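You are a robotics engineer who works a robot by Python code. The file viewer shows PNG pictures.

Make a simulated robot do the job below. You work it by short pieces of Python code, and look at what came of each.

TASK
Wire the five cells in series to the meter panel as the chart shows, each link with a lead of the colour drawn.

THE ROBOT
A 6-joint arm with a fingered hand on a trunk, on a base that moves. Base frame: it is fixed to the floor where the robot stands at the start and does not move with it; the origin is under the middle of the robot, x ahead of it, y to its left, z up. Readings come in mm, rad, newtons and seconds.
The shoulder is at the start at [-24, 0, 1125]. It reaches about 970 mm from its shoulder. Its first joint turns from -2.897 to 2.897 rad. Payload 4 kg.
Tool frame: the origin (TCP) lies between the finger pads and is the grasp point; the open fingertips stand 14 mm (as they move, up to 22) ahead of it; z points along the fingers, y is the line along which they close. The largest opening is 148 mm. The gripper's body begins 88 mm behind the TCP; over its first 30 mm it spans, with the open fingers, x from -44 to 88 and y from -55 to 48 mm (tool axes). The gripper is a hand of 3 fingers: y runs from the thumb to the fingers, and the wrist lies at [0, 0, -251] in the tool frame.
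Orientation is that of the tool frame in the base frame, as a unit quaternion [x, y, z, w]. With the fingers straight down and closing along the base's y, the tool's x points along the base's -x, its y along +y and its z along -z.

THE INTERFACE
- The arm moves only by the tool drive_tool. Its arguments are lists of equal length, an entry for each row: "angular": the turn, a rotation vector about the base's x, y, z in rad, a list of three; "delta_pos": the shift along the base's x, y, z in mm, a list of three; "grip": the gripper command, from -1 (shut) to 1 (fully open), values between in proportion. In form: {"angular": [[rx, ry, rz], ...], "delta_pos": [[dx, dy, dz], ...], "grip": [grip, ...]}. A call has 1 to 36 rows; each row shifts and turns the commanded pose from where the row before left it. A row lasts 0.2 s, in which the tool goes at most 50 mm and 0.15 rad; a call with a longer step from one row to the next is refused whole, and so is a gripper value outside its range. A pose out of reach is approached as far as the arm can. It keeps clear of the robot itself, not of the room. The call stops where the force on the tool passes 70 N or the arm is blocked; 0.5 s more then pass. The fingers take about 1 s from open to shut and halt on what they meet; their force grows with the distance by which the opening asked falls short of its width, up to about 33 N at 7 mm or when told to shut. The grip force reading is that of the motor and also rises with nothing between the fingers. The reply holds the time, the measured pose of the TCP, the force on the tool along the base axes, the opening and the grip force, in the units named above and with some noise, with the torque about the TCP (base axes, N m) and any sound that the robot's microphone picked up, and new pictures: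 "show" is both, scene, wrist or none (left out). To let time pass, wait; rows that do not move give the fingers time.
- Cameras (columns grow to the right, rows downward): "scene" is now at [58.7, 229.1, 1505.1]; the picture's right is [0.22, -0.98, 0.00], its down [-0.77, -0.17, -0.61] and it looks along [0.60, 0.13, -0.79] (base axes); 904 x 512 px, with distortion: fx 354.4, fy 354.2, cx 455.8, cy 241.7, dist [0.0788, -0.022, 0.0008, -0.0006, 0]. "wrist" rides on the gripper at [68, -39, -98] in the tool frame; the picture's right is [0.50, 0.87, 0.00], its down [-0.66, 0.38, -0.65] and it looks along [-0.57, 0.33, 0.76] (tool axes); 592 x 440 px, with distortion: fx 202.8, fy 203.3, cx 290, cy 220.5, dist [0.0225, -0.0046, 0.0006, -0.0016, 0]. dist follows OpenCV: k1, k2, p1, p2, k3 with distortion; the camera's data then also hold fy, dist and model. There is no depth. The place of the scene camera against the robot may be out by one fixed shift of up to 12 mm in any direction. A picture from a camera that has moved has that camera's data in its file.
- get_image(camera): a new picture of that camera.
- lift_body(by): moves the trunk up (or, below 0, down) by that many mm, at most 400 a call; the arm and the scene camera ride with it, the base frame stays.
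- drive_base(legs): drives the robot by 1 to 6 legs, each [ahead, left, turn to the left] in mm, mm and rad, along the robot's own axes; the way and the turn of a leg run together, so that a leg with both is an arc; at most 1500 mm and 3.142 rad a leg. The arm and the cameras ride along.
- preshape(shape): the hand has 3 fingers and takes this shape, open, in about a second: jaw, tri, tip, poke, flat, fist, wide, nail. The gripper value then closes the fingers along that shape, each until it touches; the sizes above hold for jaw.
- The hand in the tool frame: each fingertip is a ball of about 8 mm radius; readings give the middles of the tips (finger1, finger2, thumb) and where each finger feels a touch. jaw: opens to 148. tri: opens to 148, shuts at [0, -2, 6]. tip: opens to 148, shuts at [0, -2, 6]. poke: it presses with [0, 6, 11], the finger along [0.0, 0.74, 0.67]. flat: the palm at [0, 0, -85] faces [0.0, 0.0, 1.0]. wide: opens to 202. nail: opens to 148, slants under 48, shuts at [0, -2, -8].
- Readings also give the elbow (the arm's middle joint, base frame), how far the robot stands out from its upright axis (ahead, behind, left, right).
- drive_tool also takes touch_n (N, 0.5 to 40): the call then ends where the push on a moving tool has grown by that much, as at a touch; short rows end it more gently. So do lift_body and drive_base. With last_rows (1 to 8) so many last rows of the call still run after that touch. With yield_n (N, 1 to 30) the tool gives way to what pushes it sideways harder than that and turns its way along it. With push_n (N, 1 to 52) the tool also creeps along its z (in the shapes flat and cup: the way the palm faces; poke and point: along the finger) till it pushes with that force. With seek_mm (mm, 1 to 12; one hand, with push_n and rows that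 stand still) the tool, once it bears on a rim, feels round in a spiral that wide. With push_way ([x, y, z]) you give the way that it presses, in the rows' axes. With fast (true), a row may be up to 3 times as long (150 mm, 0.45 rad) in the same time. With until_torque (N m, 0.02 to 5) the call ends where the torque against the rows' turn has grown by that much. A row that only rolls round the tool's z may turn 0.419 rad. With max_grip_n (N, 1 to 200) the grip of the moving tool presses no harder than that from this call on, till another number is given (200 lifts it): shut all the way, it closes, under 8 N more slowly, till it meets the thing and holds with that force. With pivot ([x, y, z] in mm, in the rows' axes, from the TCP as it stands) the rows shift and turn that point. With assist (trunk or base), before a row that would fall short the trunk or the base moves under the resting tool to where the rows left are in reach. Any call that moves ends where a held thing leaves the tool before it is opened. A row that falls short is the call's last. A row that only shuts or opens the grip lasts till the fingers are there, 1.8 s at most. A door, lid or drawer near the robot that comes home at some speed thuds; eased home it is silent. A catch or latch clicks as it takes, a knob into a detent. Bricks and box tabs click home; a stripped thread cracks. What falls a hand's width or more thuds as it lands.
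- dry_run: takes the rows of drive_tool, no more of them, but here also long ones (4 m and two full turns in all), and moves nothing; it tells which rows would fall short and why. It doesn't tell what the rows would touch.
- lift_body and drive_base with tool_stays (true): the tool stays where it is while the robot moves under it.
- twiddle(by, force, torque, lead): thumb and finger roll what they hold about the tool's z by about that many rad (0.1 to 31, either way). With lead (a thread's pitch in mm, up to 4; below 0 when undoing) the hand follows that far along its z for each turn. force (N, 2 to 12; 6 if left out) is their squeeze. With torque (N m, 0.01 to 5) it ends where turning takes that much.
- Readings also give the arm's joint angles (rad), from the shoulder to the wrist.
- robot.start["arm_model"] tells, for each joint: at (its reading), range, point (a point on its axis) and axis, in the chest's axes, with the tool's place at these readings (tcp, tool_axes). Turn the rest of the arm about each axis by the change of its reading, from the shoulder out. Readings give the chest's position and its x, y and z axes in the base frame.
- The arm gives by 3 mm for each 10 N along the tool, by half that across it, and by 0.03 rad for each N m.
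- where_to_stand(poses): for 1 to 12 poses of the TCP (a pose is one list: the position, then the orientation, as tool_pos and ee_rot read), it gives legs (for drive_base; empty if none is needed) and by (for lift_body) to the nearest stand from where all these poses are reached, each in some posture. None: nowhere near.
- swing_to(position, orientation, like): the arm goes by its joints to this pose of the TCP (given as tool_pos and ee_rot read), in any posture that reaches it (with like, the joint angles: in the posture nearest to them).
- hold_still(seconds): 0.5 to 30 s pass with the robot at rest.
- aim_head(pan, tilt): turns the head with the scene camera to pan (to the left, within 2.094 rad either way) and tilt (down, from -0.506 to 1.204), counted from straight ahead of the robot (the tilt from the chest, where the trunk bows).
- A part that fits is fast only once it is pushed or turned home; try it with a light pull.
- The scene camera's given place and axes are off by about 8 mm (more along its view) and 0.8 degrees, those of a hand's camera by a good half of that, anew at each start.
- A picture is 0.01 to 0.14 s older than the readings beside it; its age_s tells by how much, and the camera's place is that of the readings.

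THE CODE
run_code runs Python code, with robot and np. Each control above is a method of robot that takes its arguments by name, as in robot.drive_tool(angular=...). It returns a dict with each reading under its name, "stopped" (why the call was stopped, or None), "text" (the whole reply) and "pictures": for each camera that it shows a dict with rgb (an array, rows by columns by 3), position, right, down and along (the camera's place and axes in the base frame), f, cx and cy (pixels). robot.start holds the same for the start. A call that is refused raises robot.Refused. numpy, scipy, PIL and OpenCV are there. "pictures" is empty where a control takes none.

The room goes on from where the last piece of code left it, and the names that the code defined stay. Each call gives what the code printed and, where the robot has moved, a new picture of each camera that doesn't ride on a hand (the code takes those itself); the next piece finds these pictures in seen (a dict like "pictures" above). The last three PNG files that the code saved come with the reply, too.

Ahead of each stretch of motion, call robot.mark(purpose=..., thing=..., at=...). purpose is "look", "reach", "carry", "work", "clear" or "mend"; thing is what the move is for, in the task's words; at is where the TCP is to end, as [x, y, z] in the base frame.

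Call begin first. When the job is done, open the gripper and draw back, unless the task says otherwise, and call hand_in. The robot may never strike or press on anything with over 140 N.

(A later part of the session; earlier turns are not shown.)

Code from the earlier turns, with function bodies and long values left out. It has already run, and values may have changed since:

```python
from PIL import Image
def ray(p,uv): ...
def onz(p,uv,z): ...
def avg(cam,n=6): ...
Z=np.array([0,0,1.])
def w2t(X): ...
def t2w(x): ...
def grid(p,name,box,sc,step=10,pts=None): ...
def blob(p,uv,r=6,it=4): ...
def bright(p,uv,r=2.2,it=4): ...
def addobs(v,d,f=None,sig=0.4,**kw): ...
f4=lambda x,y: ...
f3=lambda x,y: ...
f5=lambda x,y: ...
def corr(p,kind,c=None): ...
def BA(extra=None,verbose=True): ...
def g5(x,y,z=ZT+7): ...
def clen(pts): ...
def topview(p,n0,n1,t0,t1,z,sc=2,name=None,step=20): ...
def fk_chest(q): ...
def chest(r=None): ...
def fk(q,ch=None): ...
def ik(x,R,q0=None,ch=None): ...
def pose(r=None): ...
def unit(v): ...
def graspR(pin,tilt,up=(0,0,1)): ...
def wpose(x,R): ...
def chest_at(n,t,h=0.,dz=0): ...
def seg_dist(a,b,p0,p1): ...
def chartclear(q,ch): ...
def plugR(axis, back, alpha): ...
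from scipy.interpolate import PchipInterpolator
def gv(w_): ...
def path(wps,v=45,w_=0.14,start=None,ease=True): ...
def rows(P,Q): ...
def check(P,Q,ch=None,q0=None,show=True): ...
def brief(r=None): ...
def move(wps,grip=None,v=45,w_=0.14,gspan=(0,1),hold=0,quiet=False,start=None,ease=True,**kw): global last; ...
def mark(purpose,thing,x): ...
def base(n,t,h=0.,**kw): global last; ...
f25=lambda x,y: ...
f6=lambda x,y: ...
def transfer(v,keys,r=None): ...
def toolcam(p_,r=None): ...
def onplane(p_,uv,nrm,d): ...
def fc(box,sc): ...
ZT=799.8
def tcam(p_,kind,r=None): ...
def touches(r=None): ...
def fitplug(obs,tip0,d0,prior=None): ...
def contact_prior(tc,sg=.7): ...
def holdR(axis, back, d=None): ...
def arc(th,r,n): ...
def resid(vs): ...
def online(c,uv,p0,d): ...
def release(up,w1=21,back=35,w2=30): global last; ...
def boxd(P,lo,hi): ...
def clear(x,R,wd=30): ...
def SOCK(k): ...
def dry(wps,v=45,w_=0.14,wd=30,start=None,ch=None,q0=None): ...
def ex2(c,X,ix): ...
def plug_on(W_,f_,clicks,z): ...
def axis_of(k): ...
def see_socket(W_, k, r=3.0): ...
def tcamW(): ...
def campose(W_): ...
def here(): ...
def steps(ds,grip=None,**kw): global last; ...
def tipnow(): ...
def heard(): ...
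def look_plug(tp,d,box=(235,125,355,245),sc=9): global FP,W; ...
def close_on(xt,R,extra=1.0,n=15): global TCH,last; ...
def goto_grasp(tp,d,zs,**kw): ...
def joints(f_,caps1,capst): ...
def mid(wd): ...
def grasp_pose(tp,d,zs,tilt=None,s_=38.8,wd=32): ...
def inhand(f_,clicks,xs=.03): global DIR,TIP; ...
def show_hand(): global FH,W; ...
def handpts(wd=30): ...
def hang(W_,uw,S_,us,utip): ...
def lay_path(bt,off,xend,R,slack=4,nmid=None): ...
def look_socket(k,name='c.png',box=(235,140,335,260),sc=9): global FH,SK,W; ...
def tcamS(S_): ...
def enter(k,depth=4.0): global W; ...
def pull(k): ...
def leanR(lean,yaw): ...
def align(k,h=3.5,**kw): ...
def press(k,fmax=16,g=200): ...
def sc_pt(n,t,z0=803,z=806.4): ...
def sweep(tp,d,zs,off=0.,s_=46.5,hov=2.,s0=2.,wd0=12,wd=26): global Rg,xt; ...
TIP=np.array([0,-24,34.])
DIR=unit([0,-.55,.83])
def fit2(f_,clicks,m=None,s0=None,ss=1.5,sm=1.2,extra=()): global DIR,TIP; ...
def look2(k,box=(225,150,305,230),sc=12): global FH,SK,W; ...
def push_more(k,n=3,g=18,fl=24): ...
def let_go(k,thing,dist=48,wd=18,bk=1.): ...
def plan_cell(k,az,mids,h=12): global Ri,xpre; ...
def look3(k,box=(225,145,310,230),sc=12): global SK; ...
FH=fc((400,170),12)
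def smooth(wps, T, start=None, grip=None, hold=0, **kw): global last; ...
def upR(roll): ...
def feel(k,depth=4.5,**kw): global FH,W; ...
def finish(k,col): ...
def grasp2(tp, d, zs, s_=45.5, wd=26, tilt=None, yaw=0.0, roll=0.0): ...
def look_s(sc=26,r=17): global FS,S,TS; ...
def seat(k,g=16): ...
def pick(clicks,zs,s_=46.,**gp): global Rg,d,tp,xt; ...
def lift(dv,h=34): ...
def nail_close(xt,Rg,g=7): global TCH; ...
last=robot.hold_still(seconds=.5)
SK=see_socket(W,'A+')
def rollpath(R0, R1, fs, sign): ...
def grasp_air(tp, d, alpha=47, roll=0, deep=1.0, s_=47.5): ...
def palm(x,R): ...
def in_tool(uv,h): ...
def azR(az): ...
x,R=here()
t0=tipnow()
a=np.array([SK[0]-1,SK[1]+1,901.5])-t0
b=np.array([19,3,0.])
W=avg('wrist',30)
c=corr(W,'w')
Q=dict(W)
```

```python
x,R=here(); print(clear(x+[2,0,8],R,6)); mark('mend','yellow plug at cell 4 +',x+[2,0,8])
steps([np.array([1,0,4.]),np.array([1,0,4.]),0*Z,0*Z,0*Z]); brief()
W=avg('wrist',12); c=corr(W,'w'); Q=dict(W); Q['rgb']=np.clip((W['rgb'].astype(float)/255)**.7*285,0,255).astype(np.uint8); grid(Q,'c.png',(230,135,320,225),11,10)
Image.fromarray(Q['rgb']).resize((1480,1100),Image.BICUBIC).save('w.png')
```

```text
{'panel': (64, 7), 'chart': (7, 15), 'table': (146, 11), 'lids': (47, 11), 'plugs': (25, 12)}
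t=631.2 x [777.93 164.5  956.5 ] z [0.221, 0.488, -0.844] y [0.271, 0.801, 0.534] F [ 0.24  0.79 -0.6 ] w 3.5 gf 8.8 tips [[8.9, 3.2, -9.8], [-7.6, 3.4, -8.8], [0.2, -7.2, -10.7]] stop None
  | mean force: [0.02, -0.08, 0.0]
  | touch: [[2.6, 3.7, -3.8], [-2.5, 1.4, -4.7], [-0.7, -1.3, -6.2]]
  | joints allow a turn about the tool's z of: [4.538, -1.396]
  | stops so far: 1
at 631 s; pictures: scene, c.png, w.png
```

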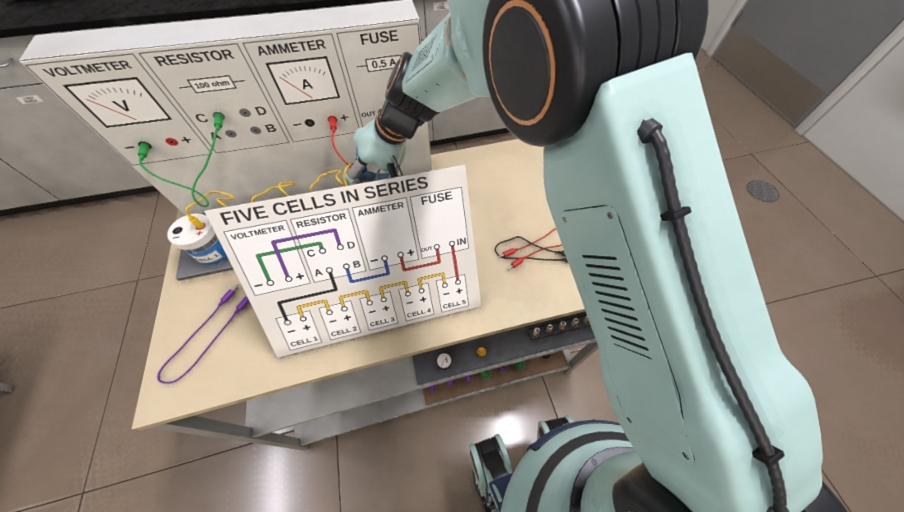

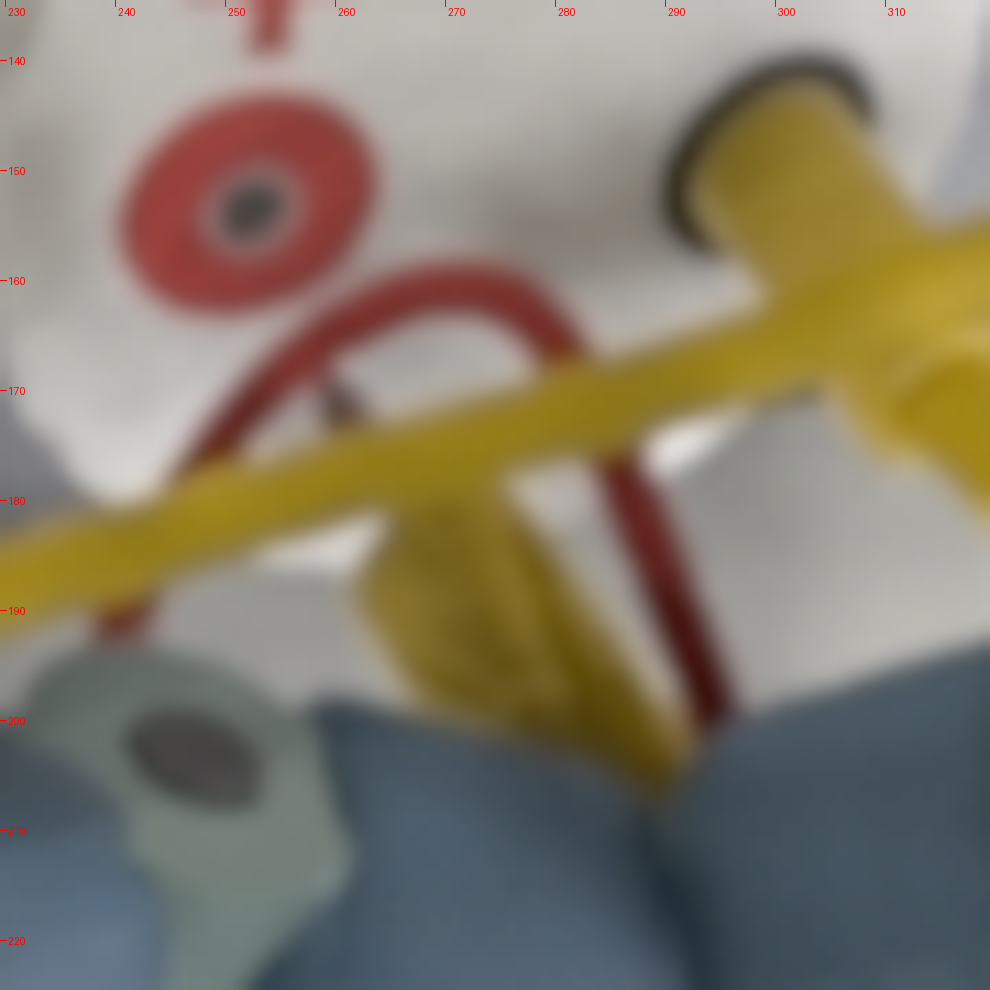

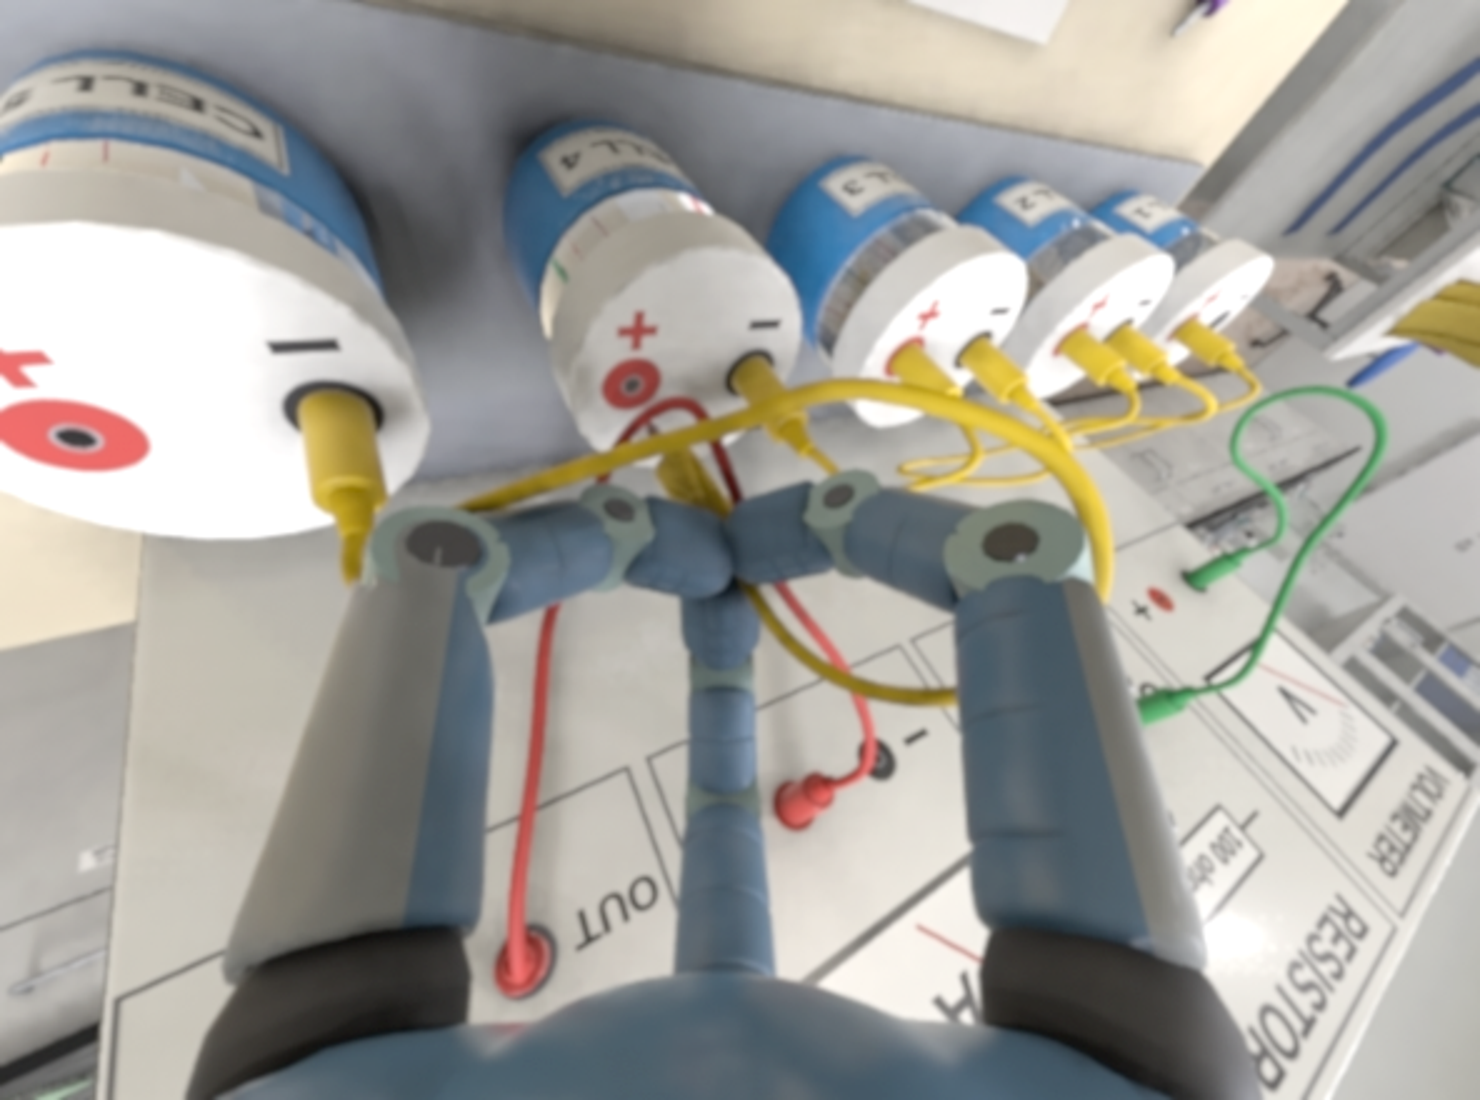

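```python
def tipwp(p,az): R_=azR(az); return (np.array(p,float)-R_@TIP,R_)
x,R=here(); print(tipnow())
wpa=[tipwp((765,169,915),-101),tipwp((761,169,908),-101),tipwp((762,169,901.6),-102)]
wpb=[tipwp((778,169,901.4),-113),tipwp((810,169,901.4),-114),tipwp((796,166,906),-114),tipwp((774.3,162.9,906),-114)]
o=dry(wpa+wpb,v=6,w_=.08,wd=6,start=(x,R))
```

```text
[777.83 161.6  914.41]
rows 21 ikerr 0.0 maxdq 0.07 chart fore/hand 110 78 q min [-0.23, 0.66, 1.37, 0.75, 0.61, -1.75] max [-0.21, 0.75, 1.54, 0.85, 0.78, -1.53] end [-0.22, 0.66, 1.54, 0.85, 0.61, -1.62]
{'panel': (30, 7, 14), 'chart': (7, 15, 1), 'table': (132, 11, 6), 'lids': (32, 11, 8), 'plugs': (8, 12, 12)}
at 631 s; pictures: none, as the robot has not moved
```

```python
mark('work','red loop off the plus socket of cell 4',wpb[-1][0])
move(wpa+wpb,v=6,w_=.08,start=(x,R),ease=False,hold=2)
look3('4+',(230,135,320,225),11)
Q=avg('wrist',4); Image.fromarray(np.clip((Q['rgb'].astype(float)/255)**.7*285,0,255).astype(np.uint8)).resize((1480,1100),Image.BICUBIC).save('w.png')
```

```text
t=635.8 x [775.03 164.15 949.5 ] z [0.225, 0.518, -0.825] y [0.322, 0.76, 0.565] F [ 0.38 -0.34  0.4 ] w 3.5 gf 9.4 tips [[8.9, 3.2, -9.8], [-7.6, 3.4, -8.8], [0.2, -7.2, -10.7]] stop None
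  | mean force: [0.85, 0.27, 0.11]
  | touch: [[3.0, 2.6, -4.4], [-2.8, 1.4, -4.6], [-1.8, -2.4, -5.0]]
  | joints allow a turn about the tool's z of: [4.538, -1.396]
  | stops so far: 1
socket [774.6 161.6 900. ] off [0.5 1.  0. ] [[3.0, 2.6, -4.4], [-2.8, 1.4, -4.6], [-1.8, -2.4, -5.0]]
pred [[328.0, 384.0], [436.0, 550.0], [646.0, 874.0], [736.0, 1013.0]] sock [[276.0, 346.0]] tip-SK [-0.36  1.46  4.75]
at 636 s; pictures: scene, c.png, w.png
```

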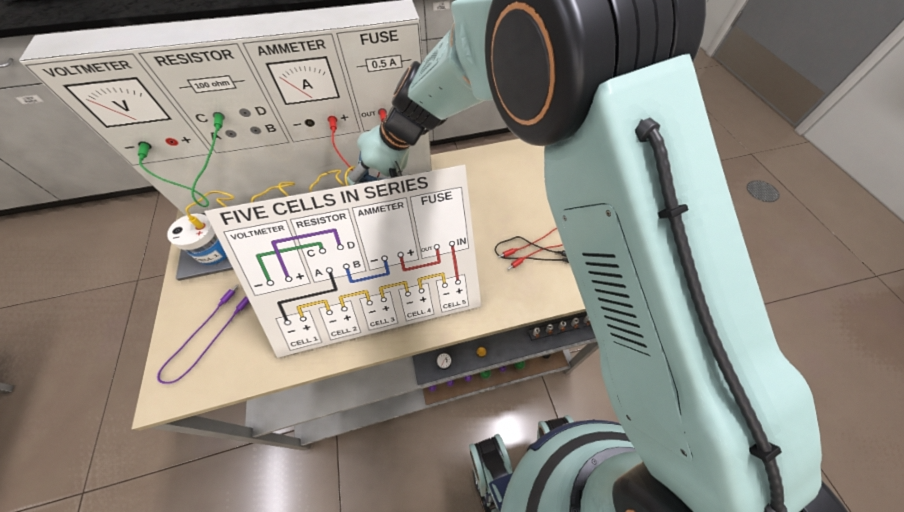

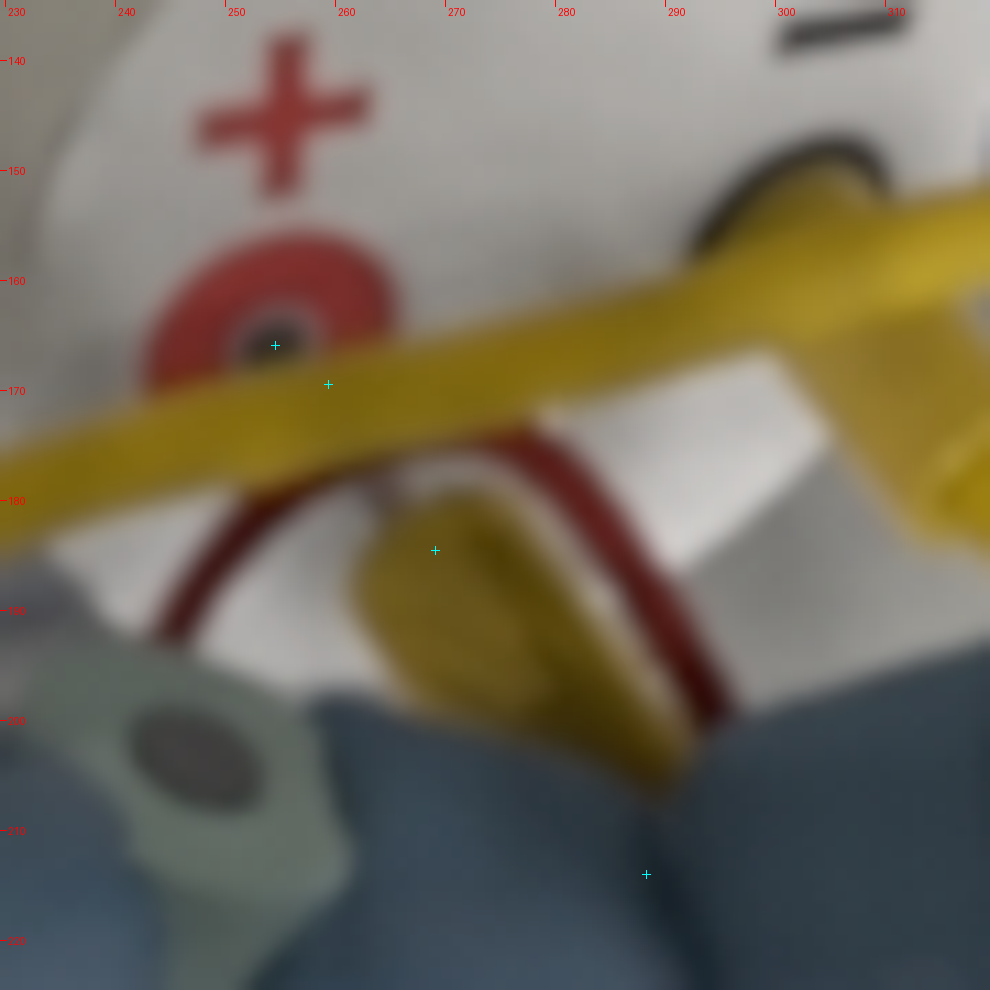

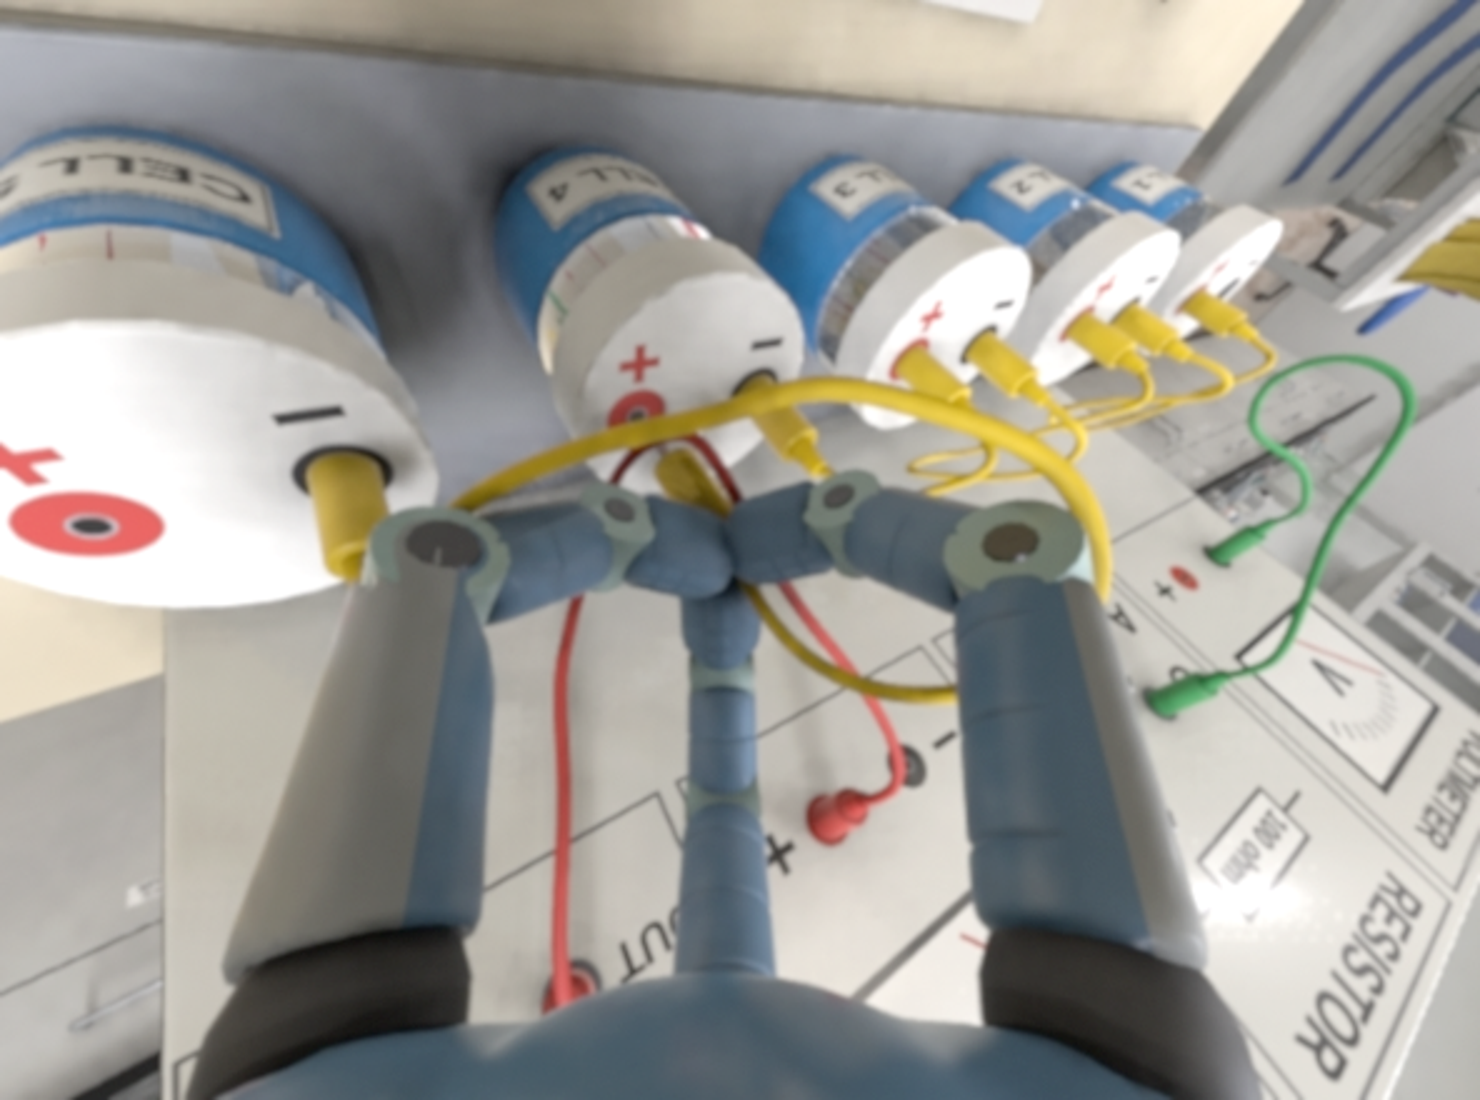

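```python
R5=np.c_[np.cross([.179,-.667,.723],[.28,-.67,-.687]),[.179,-.667,.723],[.28,-.67,-.687]]
TIP5=np.array([-3.31,-33.1,29.47]); TW=tcamW()
def rays(x,R,pts,sc=2.5,n=200):
    p=np.array(pts,float)/sc; u=np.linspace(0,len(p)-1,n); p=PchipInterpolator(np.arange(len(p)),p,axis=0)(u)
    o=[ray(TW,a) for a in p]; return x+R@o[0][0],np.array([R@a[1] for a in o])
A=rays(np.array([775.4,92.,952.3]),R5,[(1000,505),(850,462),(700,415),(550,387),(420,383),(300,410),(225,470),(205,545),(235,635),(320,705),(450,745),(700,745)])
Bq=rays(np.array([772.6,91.5,885.5])-R5@TIP5,R5,[(1000,500),(900,452),(780,408),(650,388),(540,400),(470,445),(445,520),(470,600),(560,660),(700,700),(950,765)])
x,R=campose(Q); Cq=rays(x,R,[(562,760),(572,610),(615,478),(645,450),(685,440),(715,460),(735,495),(790,590),(850,675)],n=17)
print(A[0],Bq[0],Cq[0])
for v in Cq[1]:
    out=[]
    for o2,V in (A,Bq):
        nn=np.cross(v,V); dist=((o2-Cq[0])@nn.T)/np.linalg.norm(nn,axis=1); k=np.where(dist[:-1]*dist[1:]<0)[0]
        out.append([np.round(Cq[0]+v*(np.cross(o2-Cq[0],V[i])@nn[i])/(nn[i]@nn[i])).tolist() for i in k] or ('min %.0f'%np.abs(dist).min(),np.round(Cq[0]+v*(np.cross(o2-Cq[0],V[np.abs(dist).argmin()])@nn[np.abs(dist).argmin()])/np.linalg.norm(nn[np.abs(dist).argmin()])**2).tolist()))
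    print(out)
```

```text
[806.09 204.13 994.76] [804.08 202.38 972.36] [ 678.18  110.82 1005.05]
[[[809.0, 113.0, 970.0]], [[816.0, 114.0, 968.0], [771.0, 113.0, 980.0]]]
[[[802.0, 120.0, 955.0], [742.0, 115.0, 979.0]], [[811.0, 120.0, 952.0], [765.0, 117.0, 970.0]]]
[[[795.0, 127.0, 941.0], [737.0, 119.0, 973.0]], [[804.0, 128.0, 936.0], [760.0, 122.0, 960.0]]]
[[[785.0, 138.0, 927.0], [731.0, 124.0, 966.0]], [[793.0, 140.0, 921.0], [756.0, 130.0, 949.0]]]
[[[776.0, 147.0, 919.0], [728.0, 129.0, 961.0]], [[781.0, 149.0, 915.0], [753.0, 139.0, 939.0]]]
[[[773.0, 152.0, 917.0], [728.0, 132.0, 959.0]], [[775.0, 153.0, 916.0], [754.0, 144.0, 935.0]]]
[[[771.0, 156.0, 917.0], [727.0, 135.0, 958.0]], [[769.0, 155.0, 919.0], [756.0, 149.0, 931.0]]]
[[[768.0, 161.0, 919.0], [728.0, 139.0, 957.0]], ('min 2', [761.0, 157.0, 926.0])]
[[[767.0, 165.0, 921.0], [729.0, 142.0, 957.0]], ('min 6', [760.0, 161.0, 928.0])]
[[[767.0, 168.0, 925.0], [731.0, 145.0, 957.0]], ('min 7', [760.0, 164.0, 930.0])]
[[[769.0, 170.0, 928.0], [734.0, 147.0, 958.0]], ('min 7', [763.0, 167.0, 933.0])]
[[[771.0, 172.0, 932.0], [735.0, 149.0, 960.0]], ('min 6', [766.0, 169.0, 936.0])]
[[[775.0, 173.0, 936.0], [739.0, 150.0, 962.0]], ('min 4', [771.0, 171.0, 939.0])]
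[[[782.0, 177.0, 947.0], [747.0, 154.0, 966.0]], [[784.0, 178.0, 946.0], [779.0, 174.0, 949.0]]]
[[[791.0, 181.0, 960.0], [758.0, 161.0, 973.0]], [[800.0, 186.0, 957.0], [786.0, 178.0, 962.0]]]
[[[798.0, 185.0, 973.0], [771.0, 168.0, 980.0]], [[806.0, 190.0, 971.0], [797.0, 184.0, 973.0]]]
[[[804.0, 190.0, 985.0], [785.0, 177.0, 988.0]], ('min 10', [800.0, 187.0, 986.0])]
at 636 s; pictures: none, as the robot has not moved
```

```python
x,R=here(); mark('work','yellow plug into cell 4 +',SK-[0,0,15.5]-R@TIP)
feel('4+')
W=avg('wrist',10); Q=dict(W); Q['rgb']=np.clip((W['rgb'].astype(float)/255)**.7*285,0,255).astype(np.uint8); grid(Q,'c.png',(230,140,320,230),11,10)
```

```text
lat [ 0.36 -1.46  0.  ] h 4.8
tip-socket [-1.13  0.39 -4.15] F [ 0.89 -0.66  2.5 ] None [[2.5, 2.0, -5.1], [-2.8, 3.1, -3.6], [-1.4, -2.0, -5.8]]
at 638 s; pictures: scene, c.png
```

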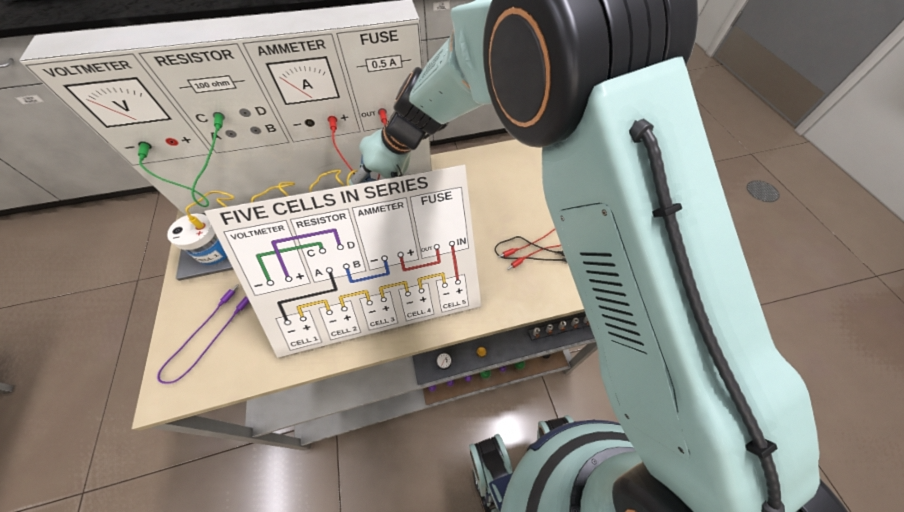

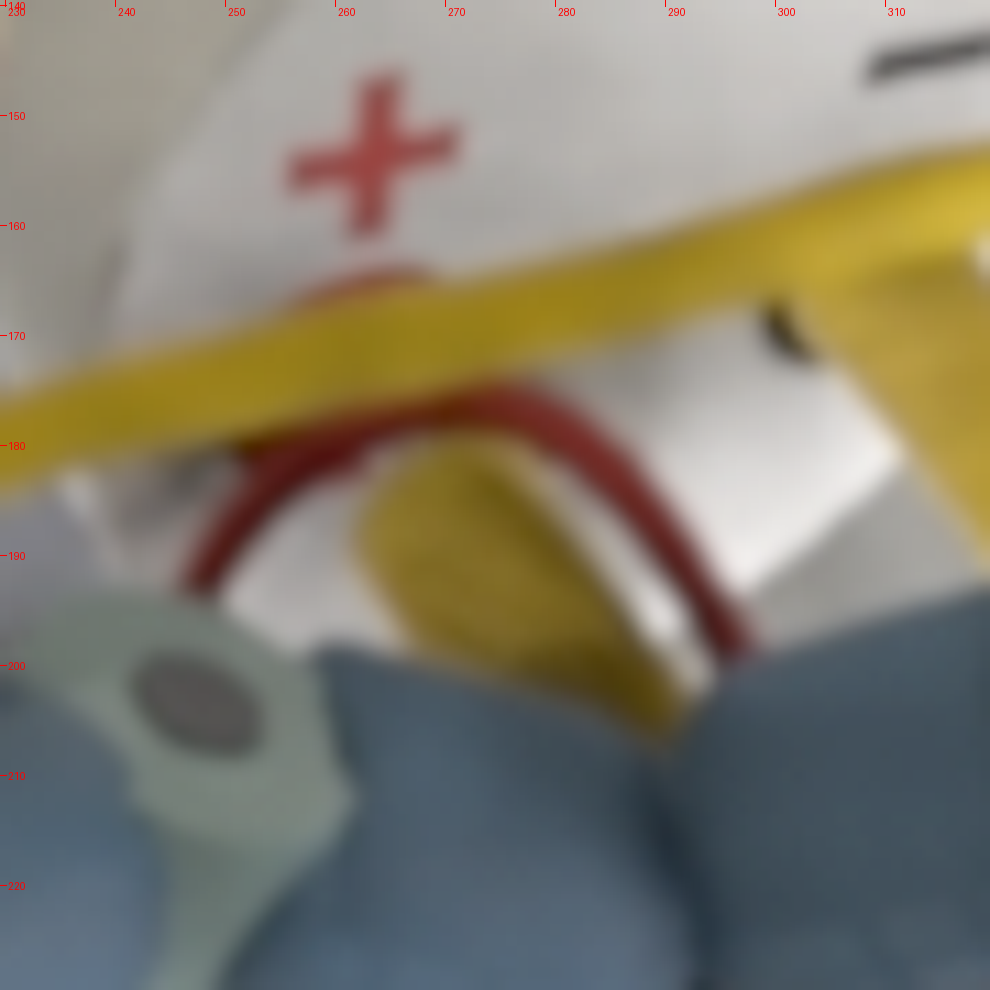

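```python
steps([-Z*2.2]*4+[0*Z]*2,touch_n=16,max_grip_n=16); print('depth %.1f'%-((tipnow()-SK)[2]),w2t(last['force']),heard(),touches())
W=avg('wrist',10); Q=dict(W); Q['rgb']=np.clip((W['rgb'].astype(float)/255)**.7*285,0,255).astype(np.uint8); grid(Q,'c.png',(230,140,320,230),11,10)
```

```text
depth 10.9 [0.62 0.44 7.3 ] [] [[2.5, 3.9, -3.2], [-3.3, 3.6, -2.8], [-1.5, -0.7, -4.3]]
at 640 s; pictures: scene, c.png
```

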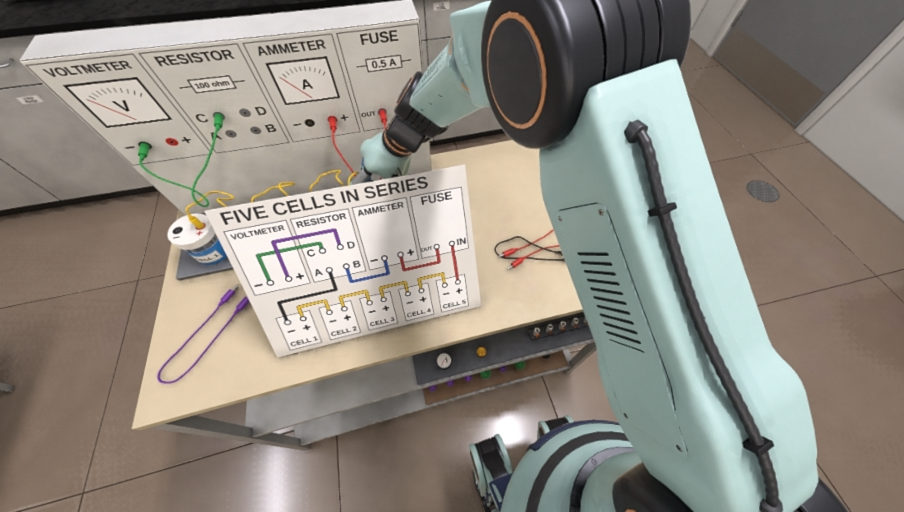

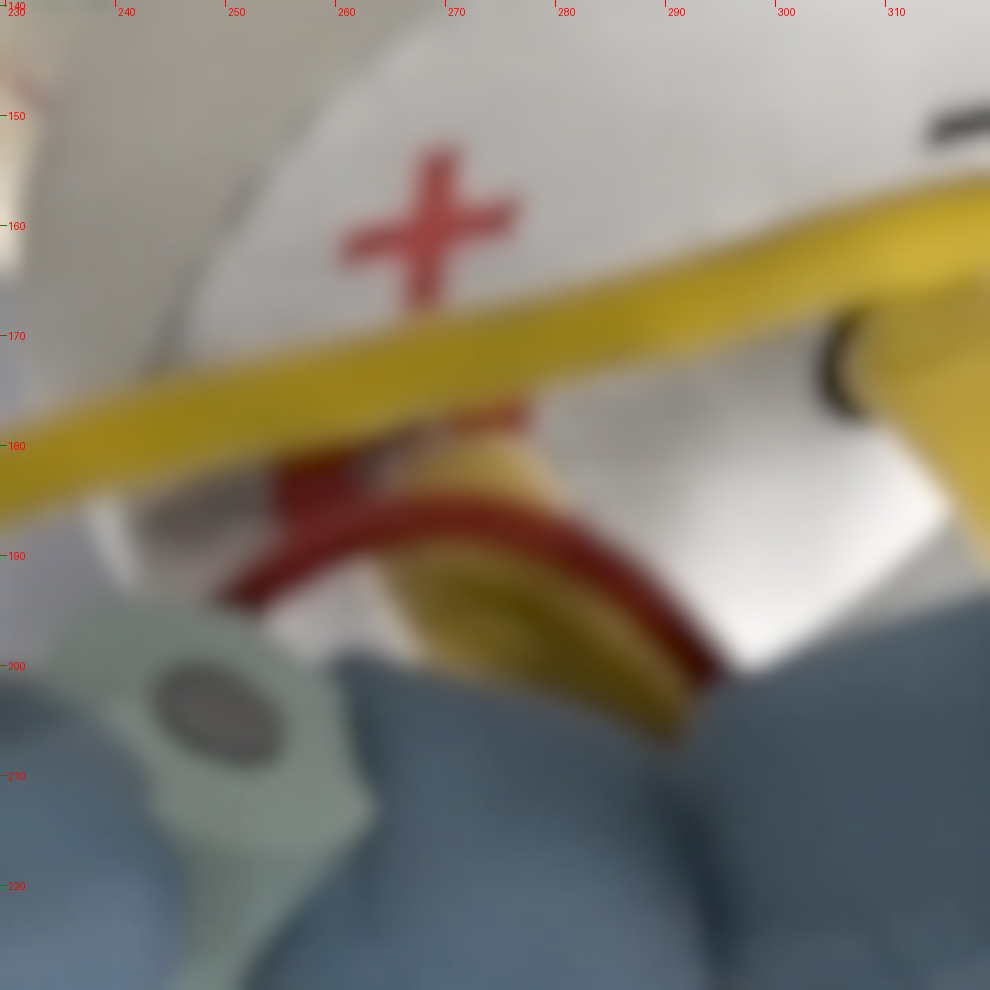

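```python
finish('4+','yellow')
Q=avg('wrist',4); Image.fromarray(np.clip((Q['rgb'].astype(float)/255)**.7*285,0,255).astype(np.uint8)).resize((1480,1100),Image.BICUBIC).save('c.png')
```

```text
depth 13.0 F [-2.39 -1.24 16.7 ] None [] [[4.0, 3.9, -3.4], [-3.1, 2.3, -4.3], [-0.3, -0.1, -5.1]]
depth 17.0 F [-1.46 -0.87 10.4 ] ['heard: snap'] [[4.3, 4.6, -2.5], [-2.8, 3.0, -3.9], [-0.8, 0.5, -5.2]]
snap True
pull 2.1 N, moved 2.8 []
True
at 644 s; pictures: scene, w.png, c.png
```

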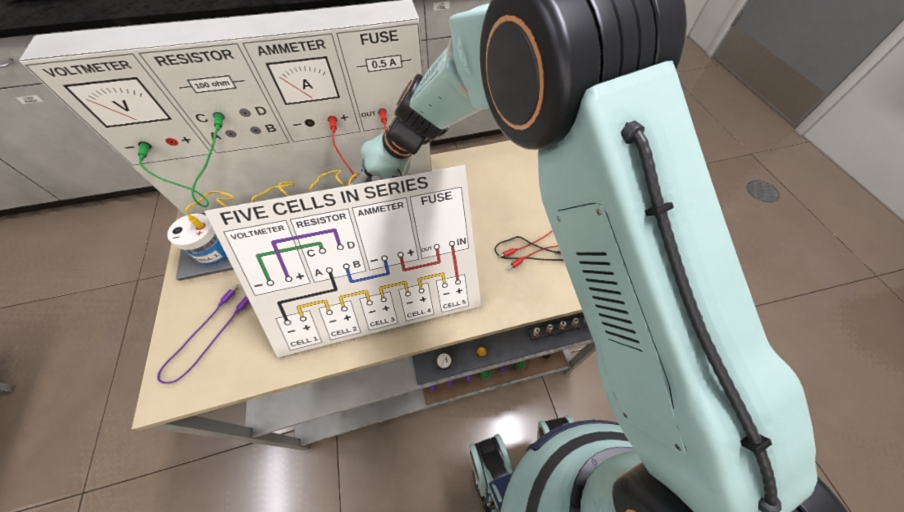

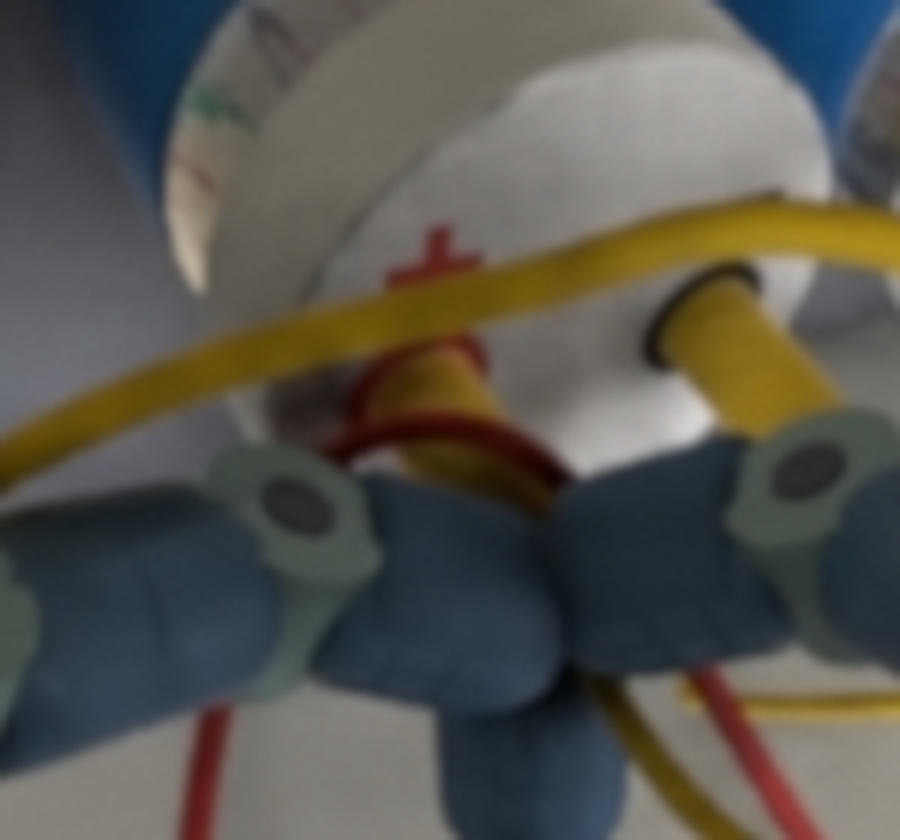

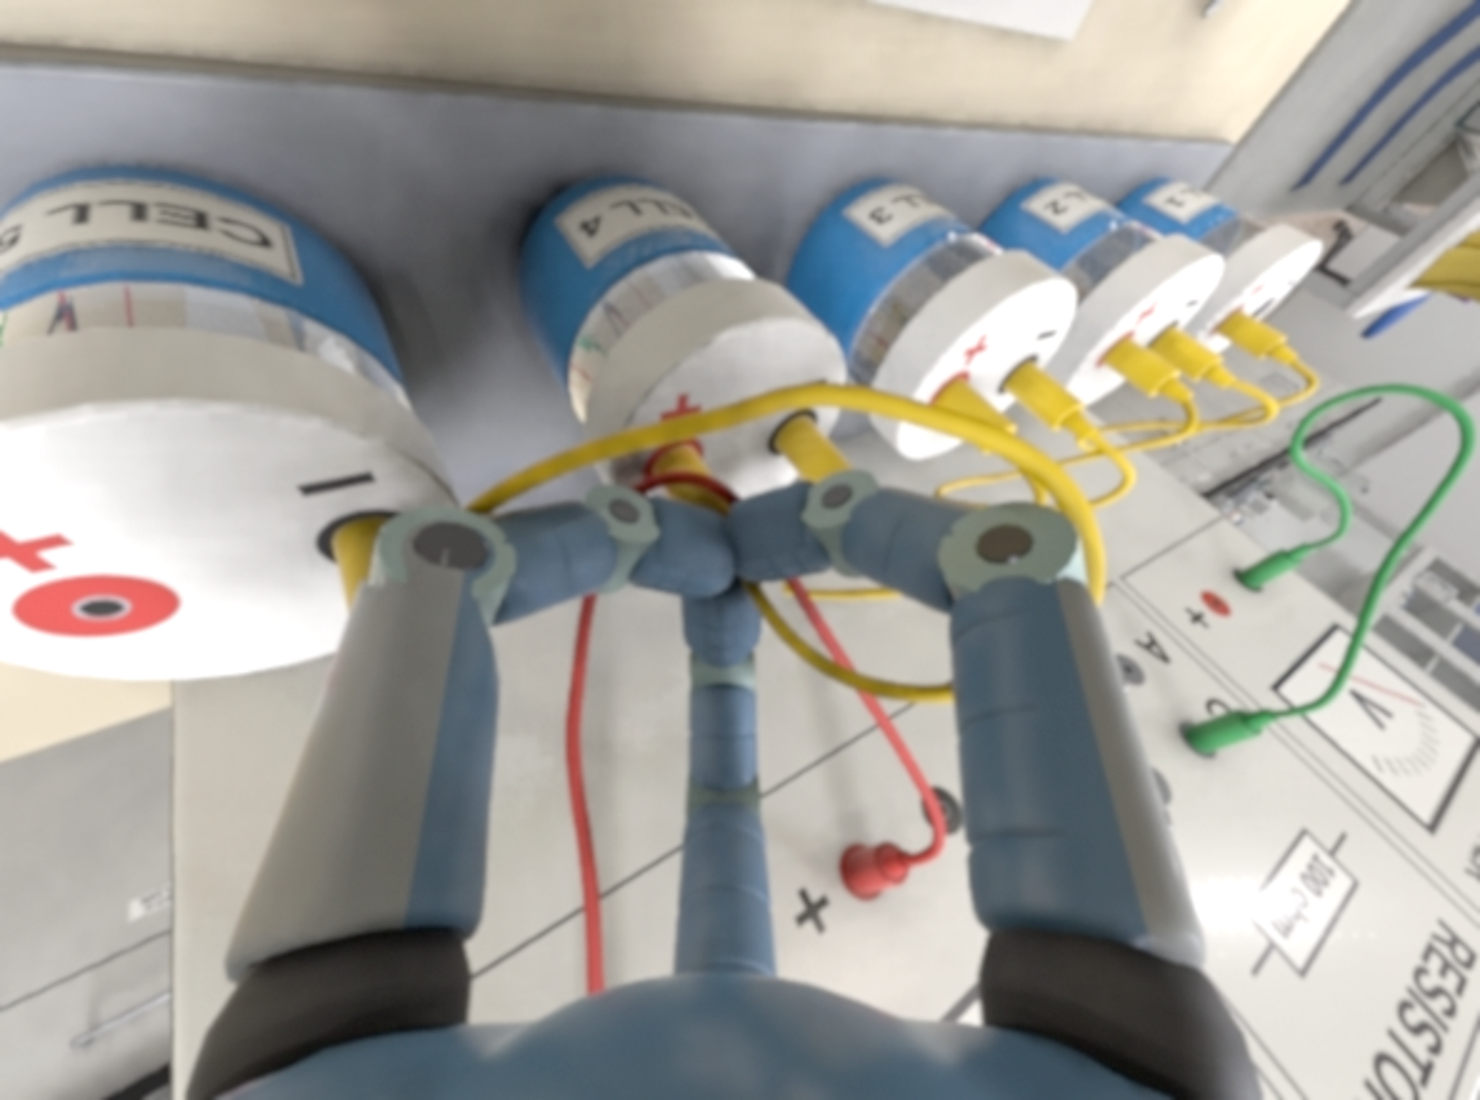

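```python
S=avg('scene',12); topview(corr(S,'s'),520,700,-300,-60,ZT+5,4.5,'s.png'); print(last['joint angles'])
```

```text
[-0.216, 0.702, 0.0, 1.529, 0.876, 0.6, -1.656]
at 644 s; pictures: s.png
```

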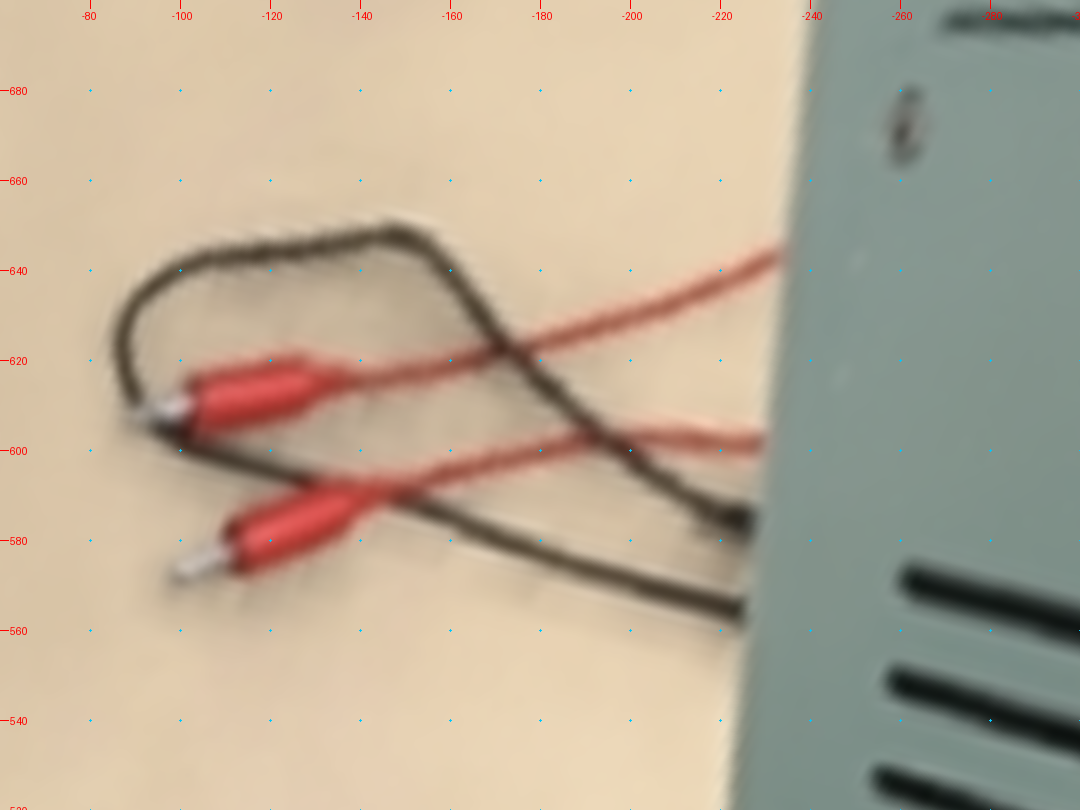

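```python
tp=np.array([607,-88,ZT+6.4]); d=unit([-.17,.985,0]); zs=ZT+.3
xt,Rg=grasp_pose(tp,d,zs,s_=46,wd=18); print(xt,clear(xt,Rg,18))
x,R=pose(); Ra=azR(-99)
w0=[(x+[2,-4,16],R),(x+[9,-14,48],Ra),(x+[11,-40,82],Ra)]
Rh=rollpath(Ra,Rg,[.06,.4,.8],+1)
wp=[((778,10,1015),Rh[0]),((725,-130,985),Rh[1]),((640,-165,900),Rh[2]),(xt+[2,-8,36],Rg),(xt+[0,0,12],Rg)]
o=dry(w0+wp,v=36,wd=18)
```

```text
[ 612.85 -121.89  805.49] {'panel': (214, 15), 'chart': (86, 12), 'table': (1, 0), 'lids': (154, 15), 'plugs': (201, 15)}
roll 165 tilt 11
rows 28 ikerr 0.0 maxdq 0.14 chart fore/hand 94 74 q min [-0.22, 0.63, 1.32, 0.61, 0.6, -1.71] max [0.39, 0.78, 1.79, 0.88, 1.19, 0.53] end [0.31, 0.78, 1.79, 0.69, 0.84, 0.51]
{'panel': (45, 7, 4), 'chart': (15, 15, 1), 'table': (13, 0, 28), 'lids': (18, 10, 0), 'plugs': (1, 10, 0)}
every row is in reach
at 644 s; pictures: scene
```

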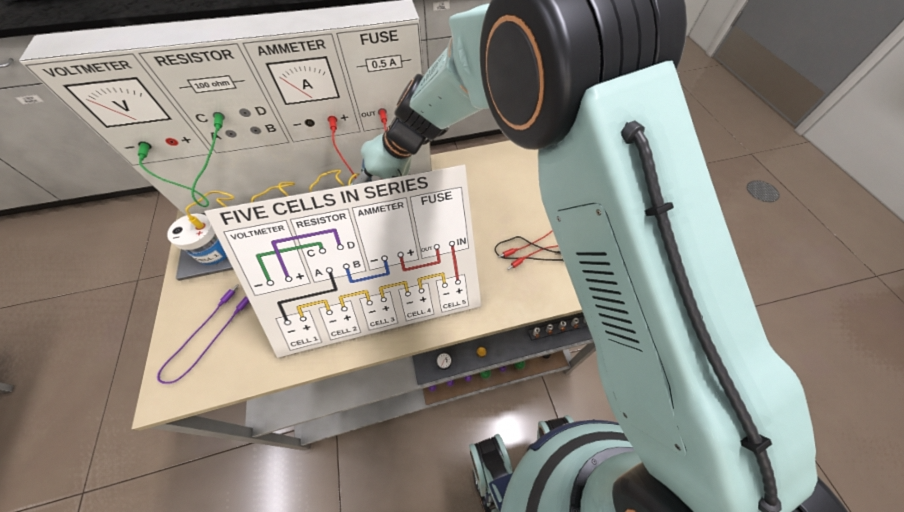

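```python
mark('clear','yellow lead',w0[-1][0])
steps([0*Z]*2,grip=[gv(13),gv(18)])
move(w0,v=13,w_=.07,ease=False)
Q=avg('wrist',2); Image.fromarray(Q['rgb']).resize((1480,1100),Image.BICUBIC).save('w.png')
```

```text
t=648.1 x [ 788.23  124.36 1010.7 ] z [0.09, 0.562, -0.822] y [0.111, 0.815, 0.569] F [ 0.1   0.17 -0.1 ] w 17.8 gf 0.0 tips [[14.3, 8.3, -8.5], [-15.5, 8.7, -8.0], [0.2, -16.8, -8.1]] stop None
  | joints allow a turn about the tool's z of: [4.712, -1.222]
  | heard: pop
  | stops so far: 1
at 648 s; pictures: scene, w.png
```

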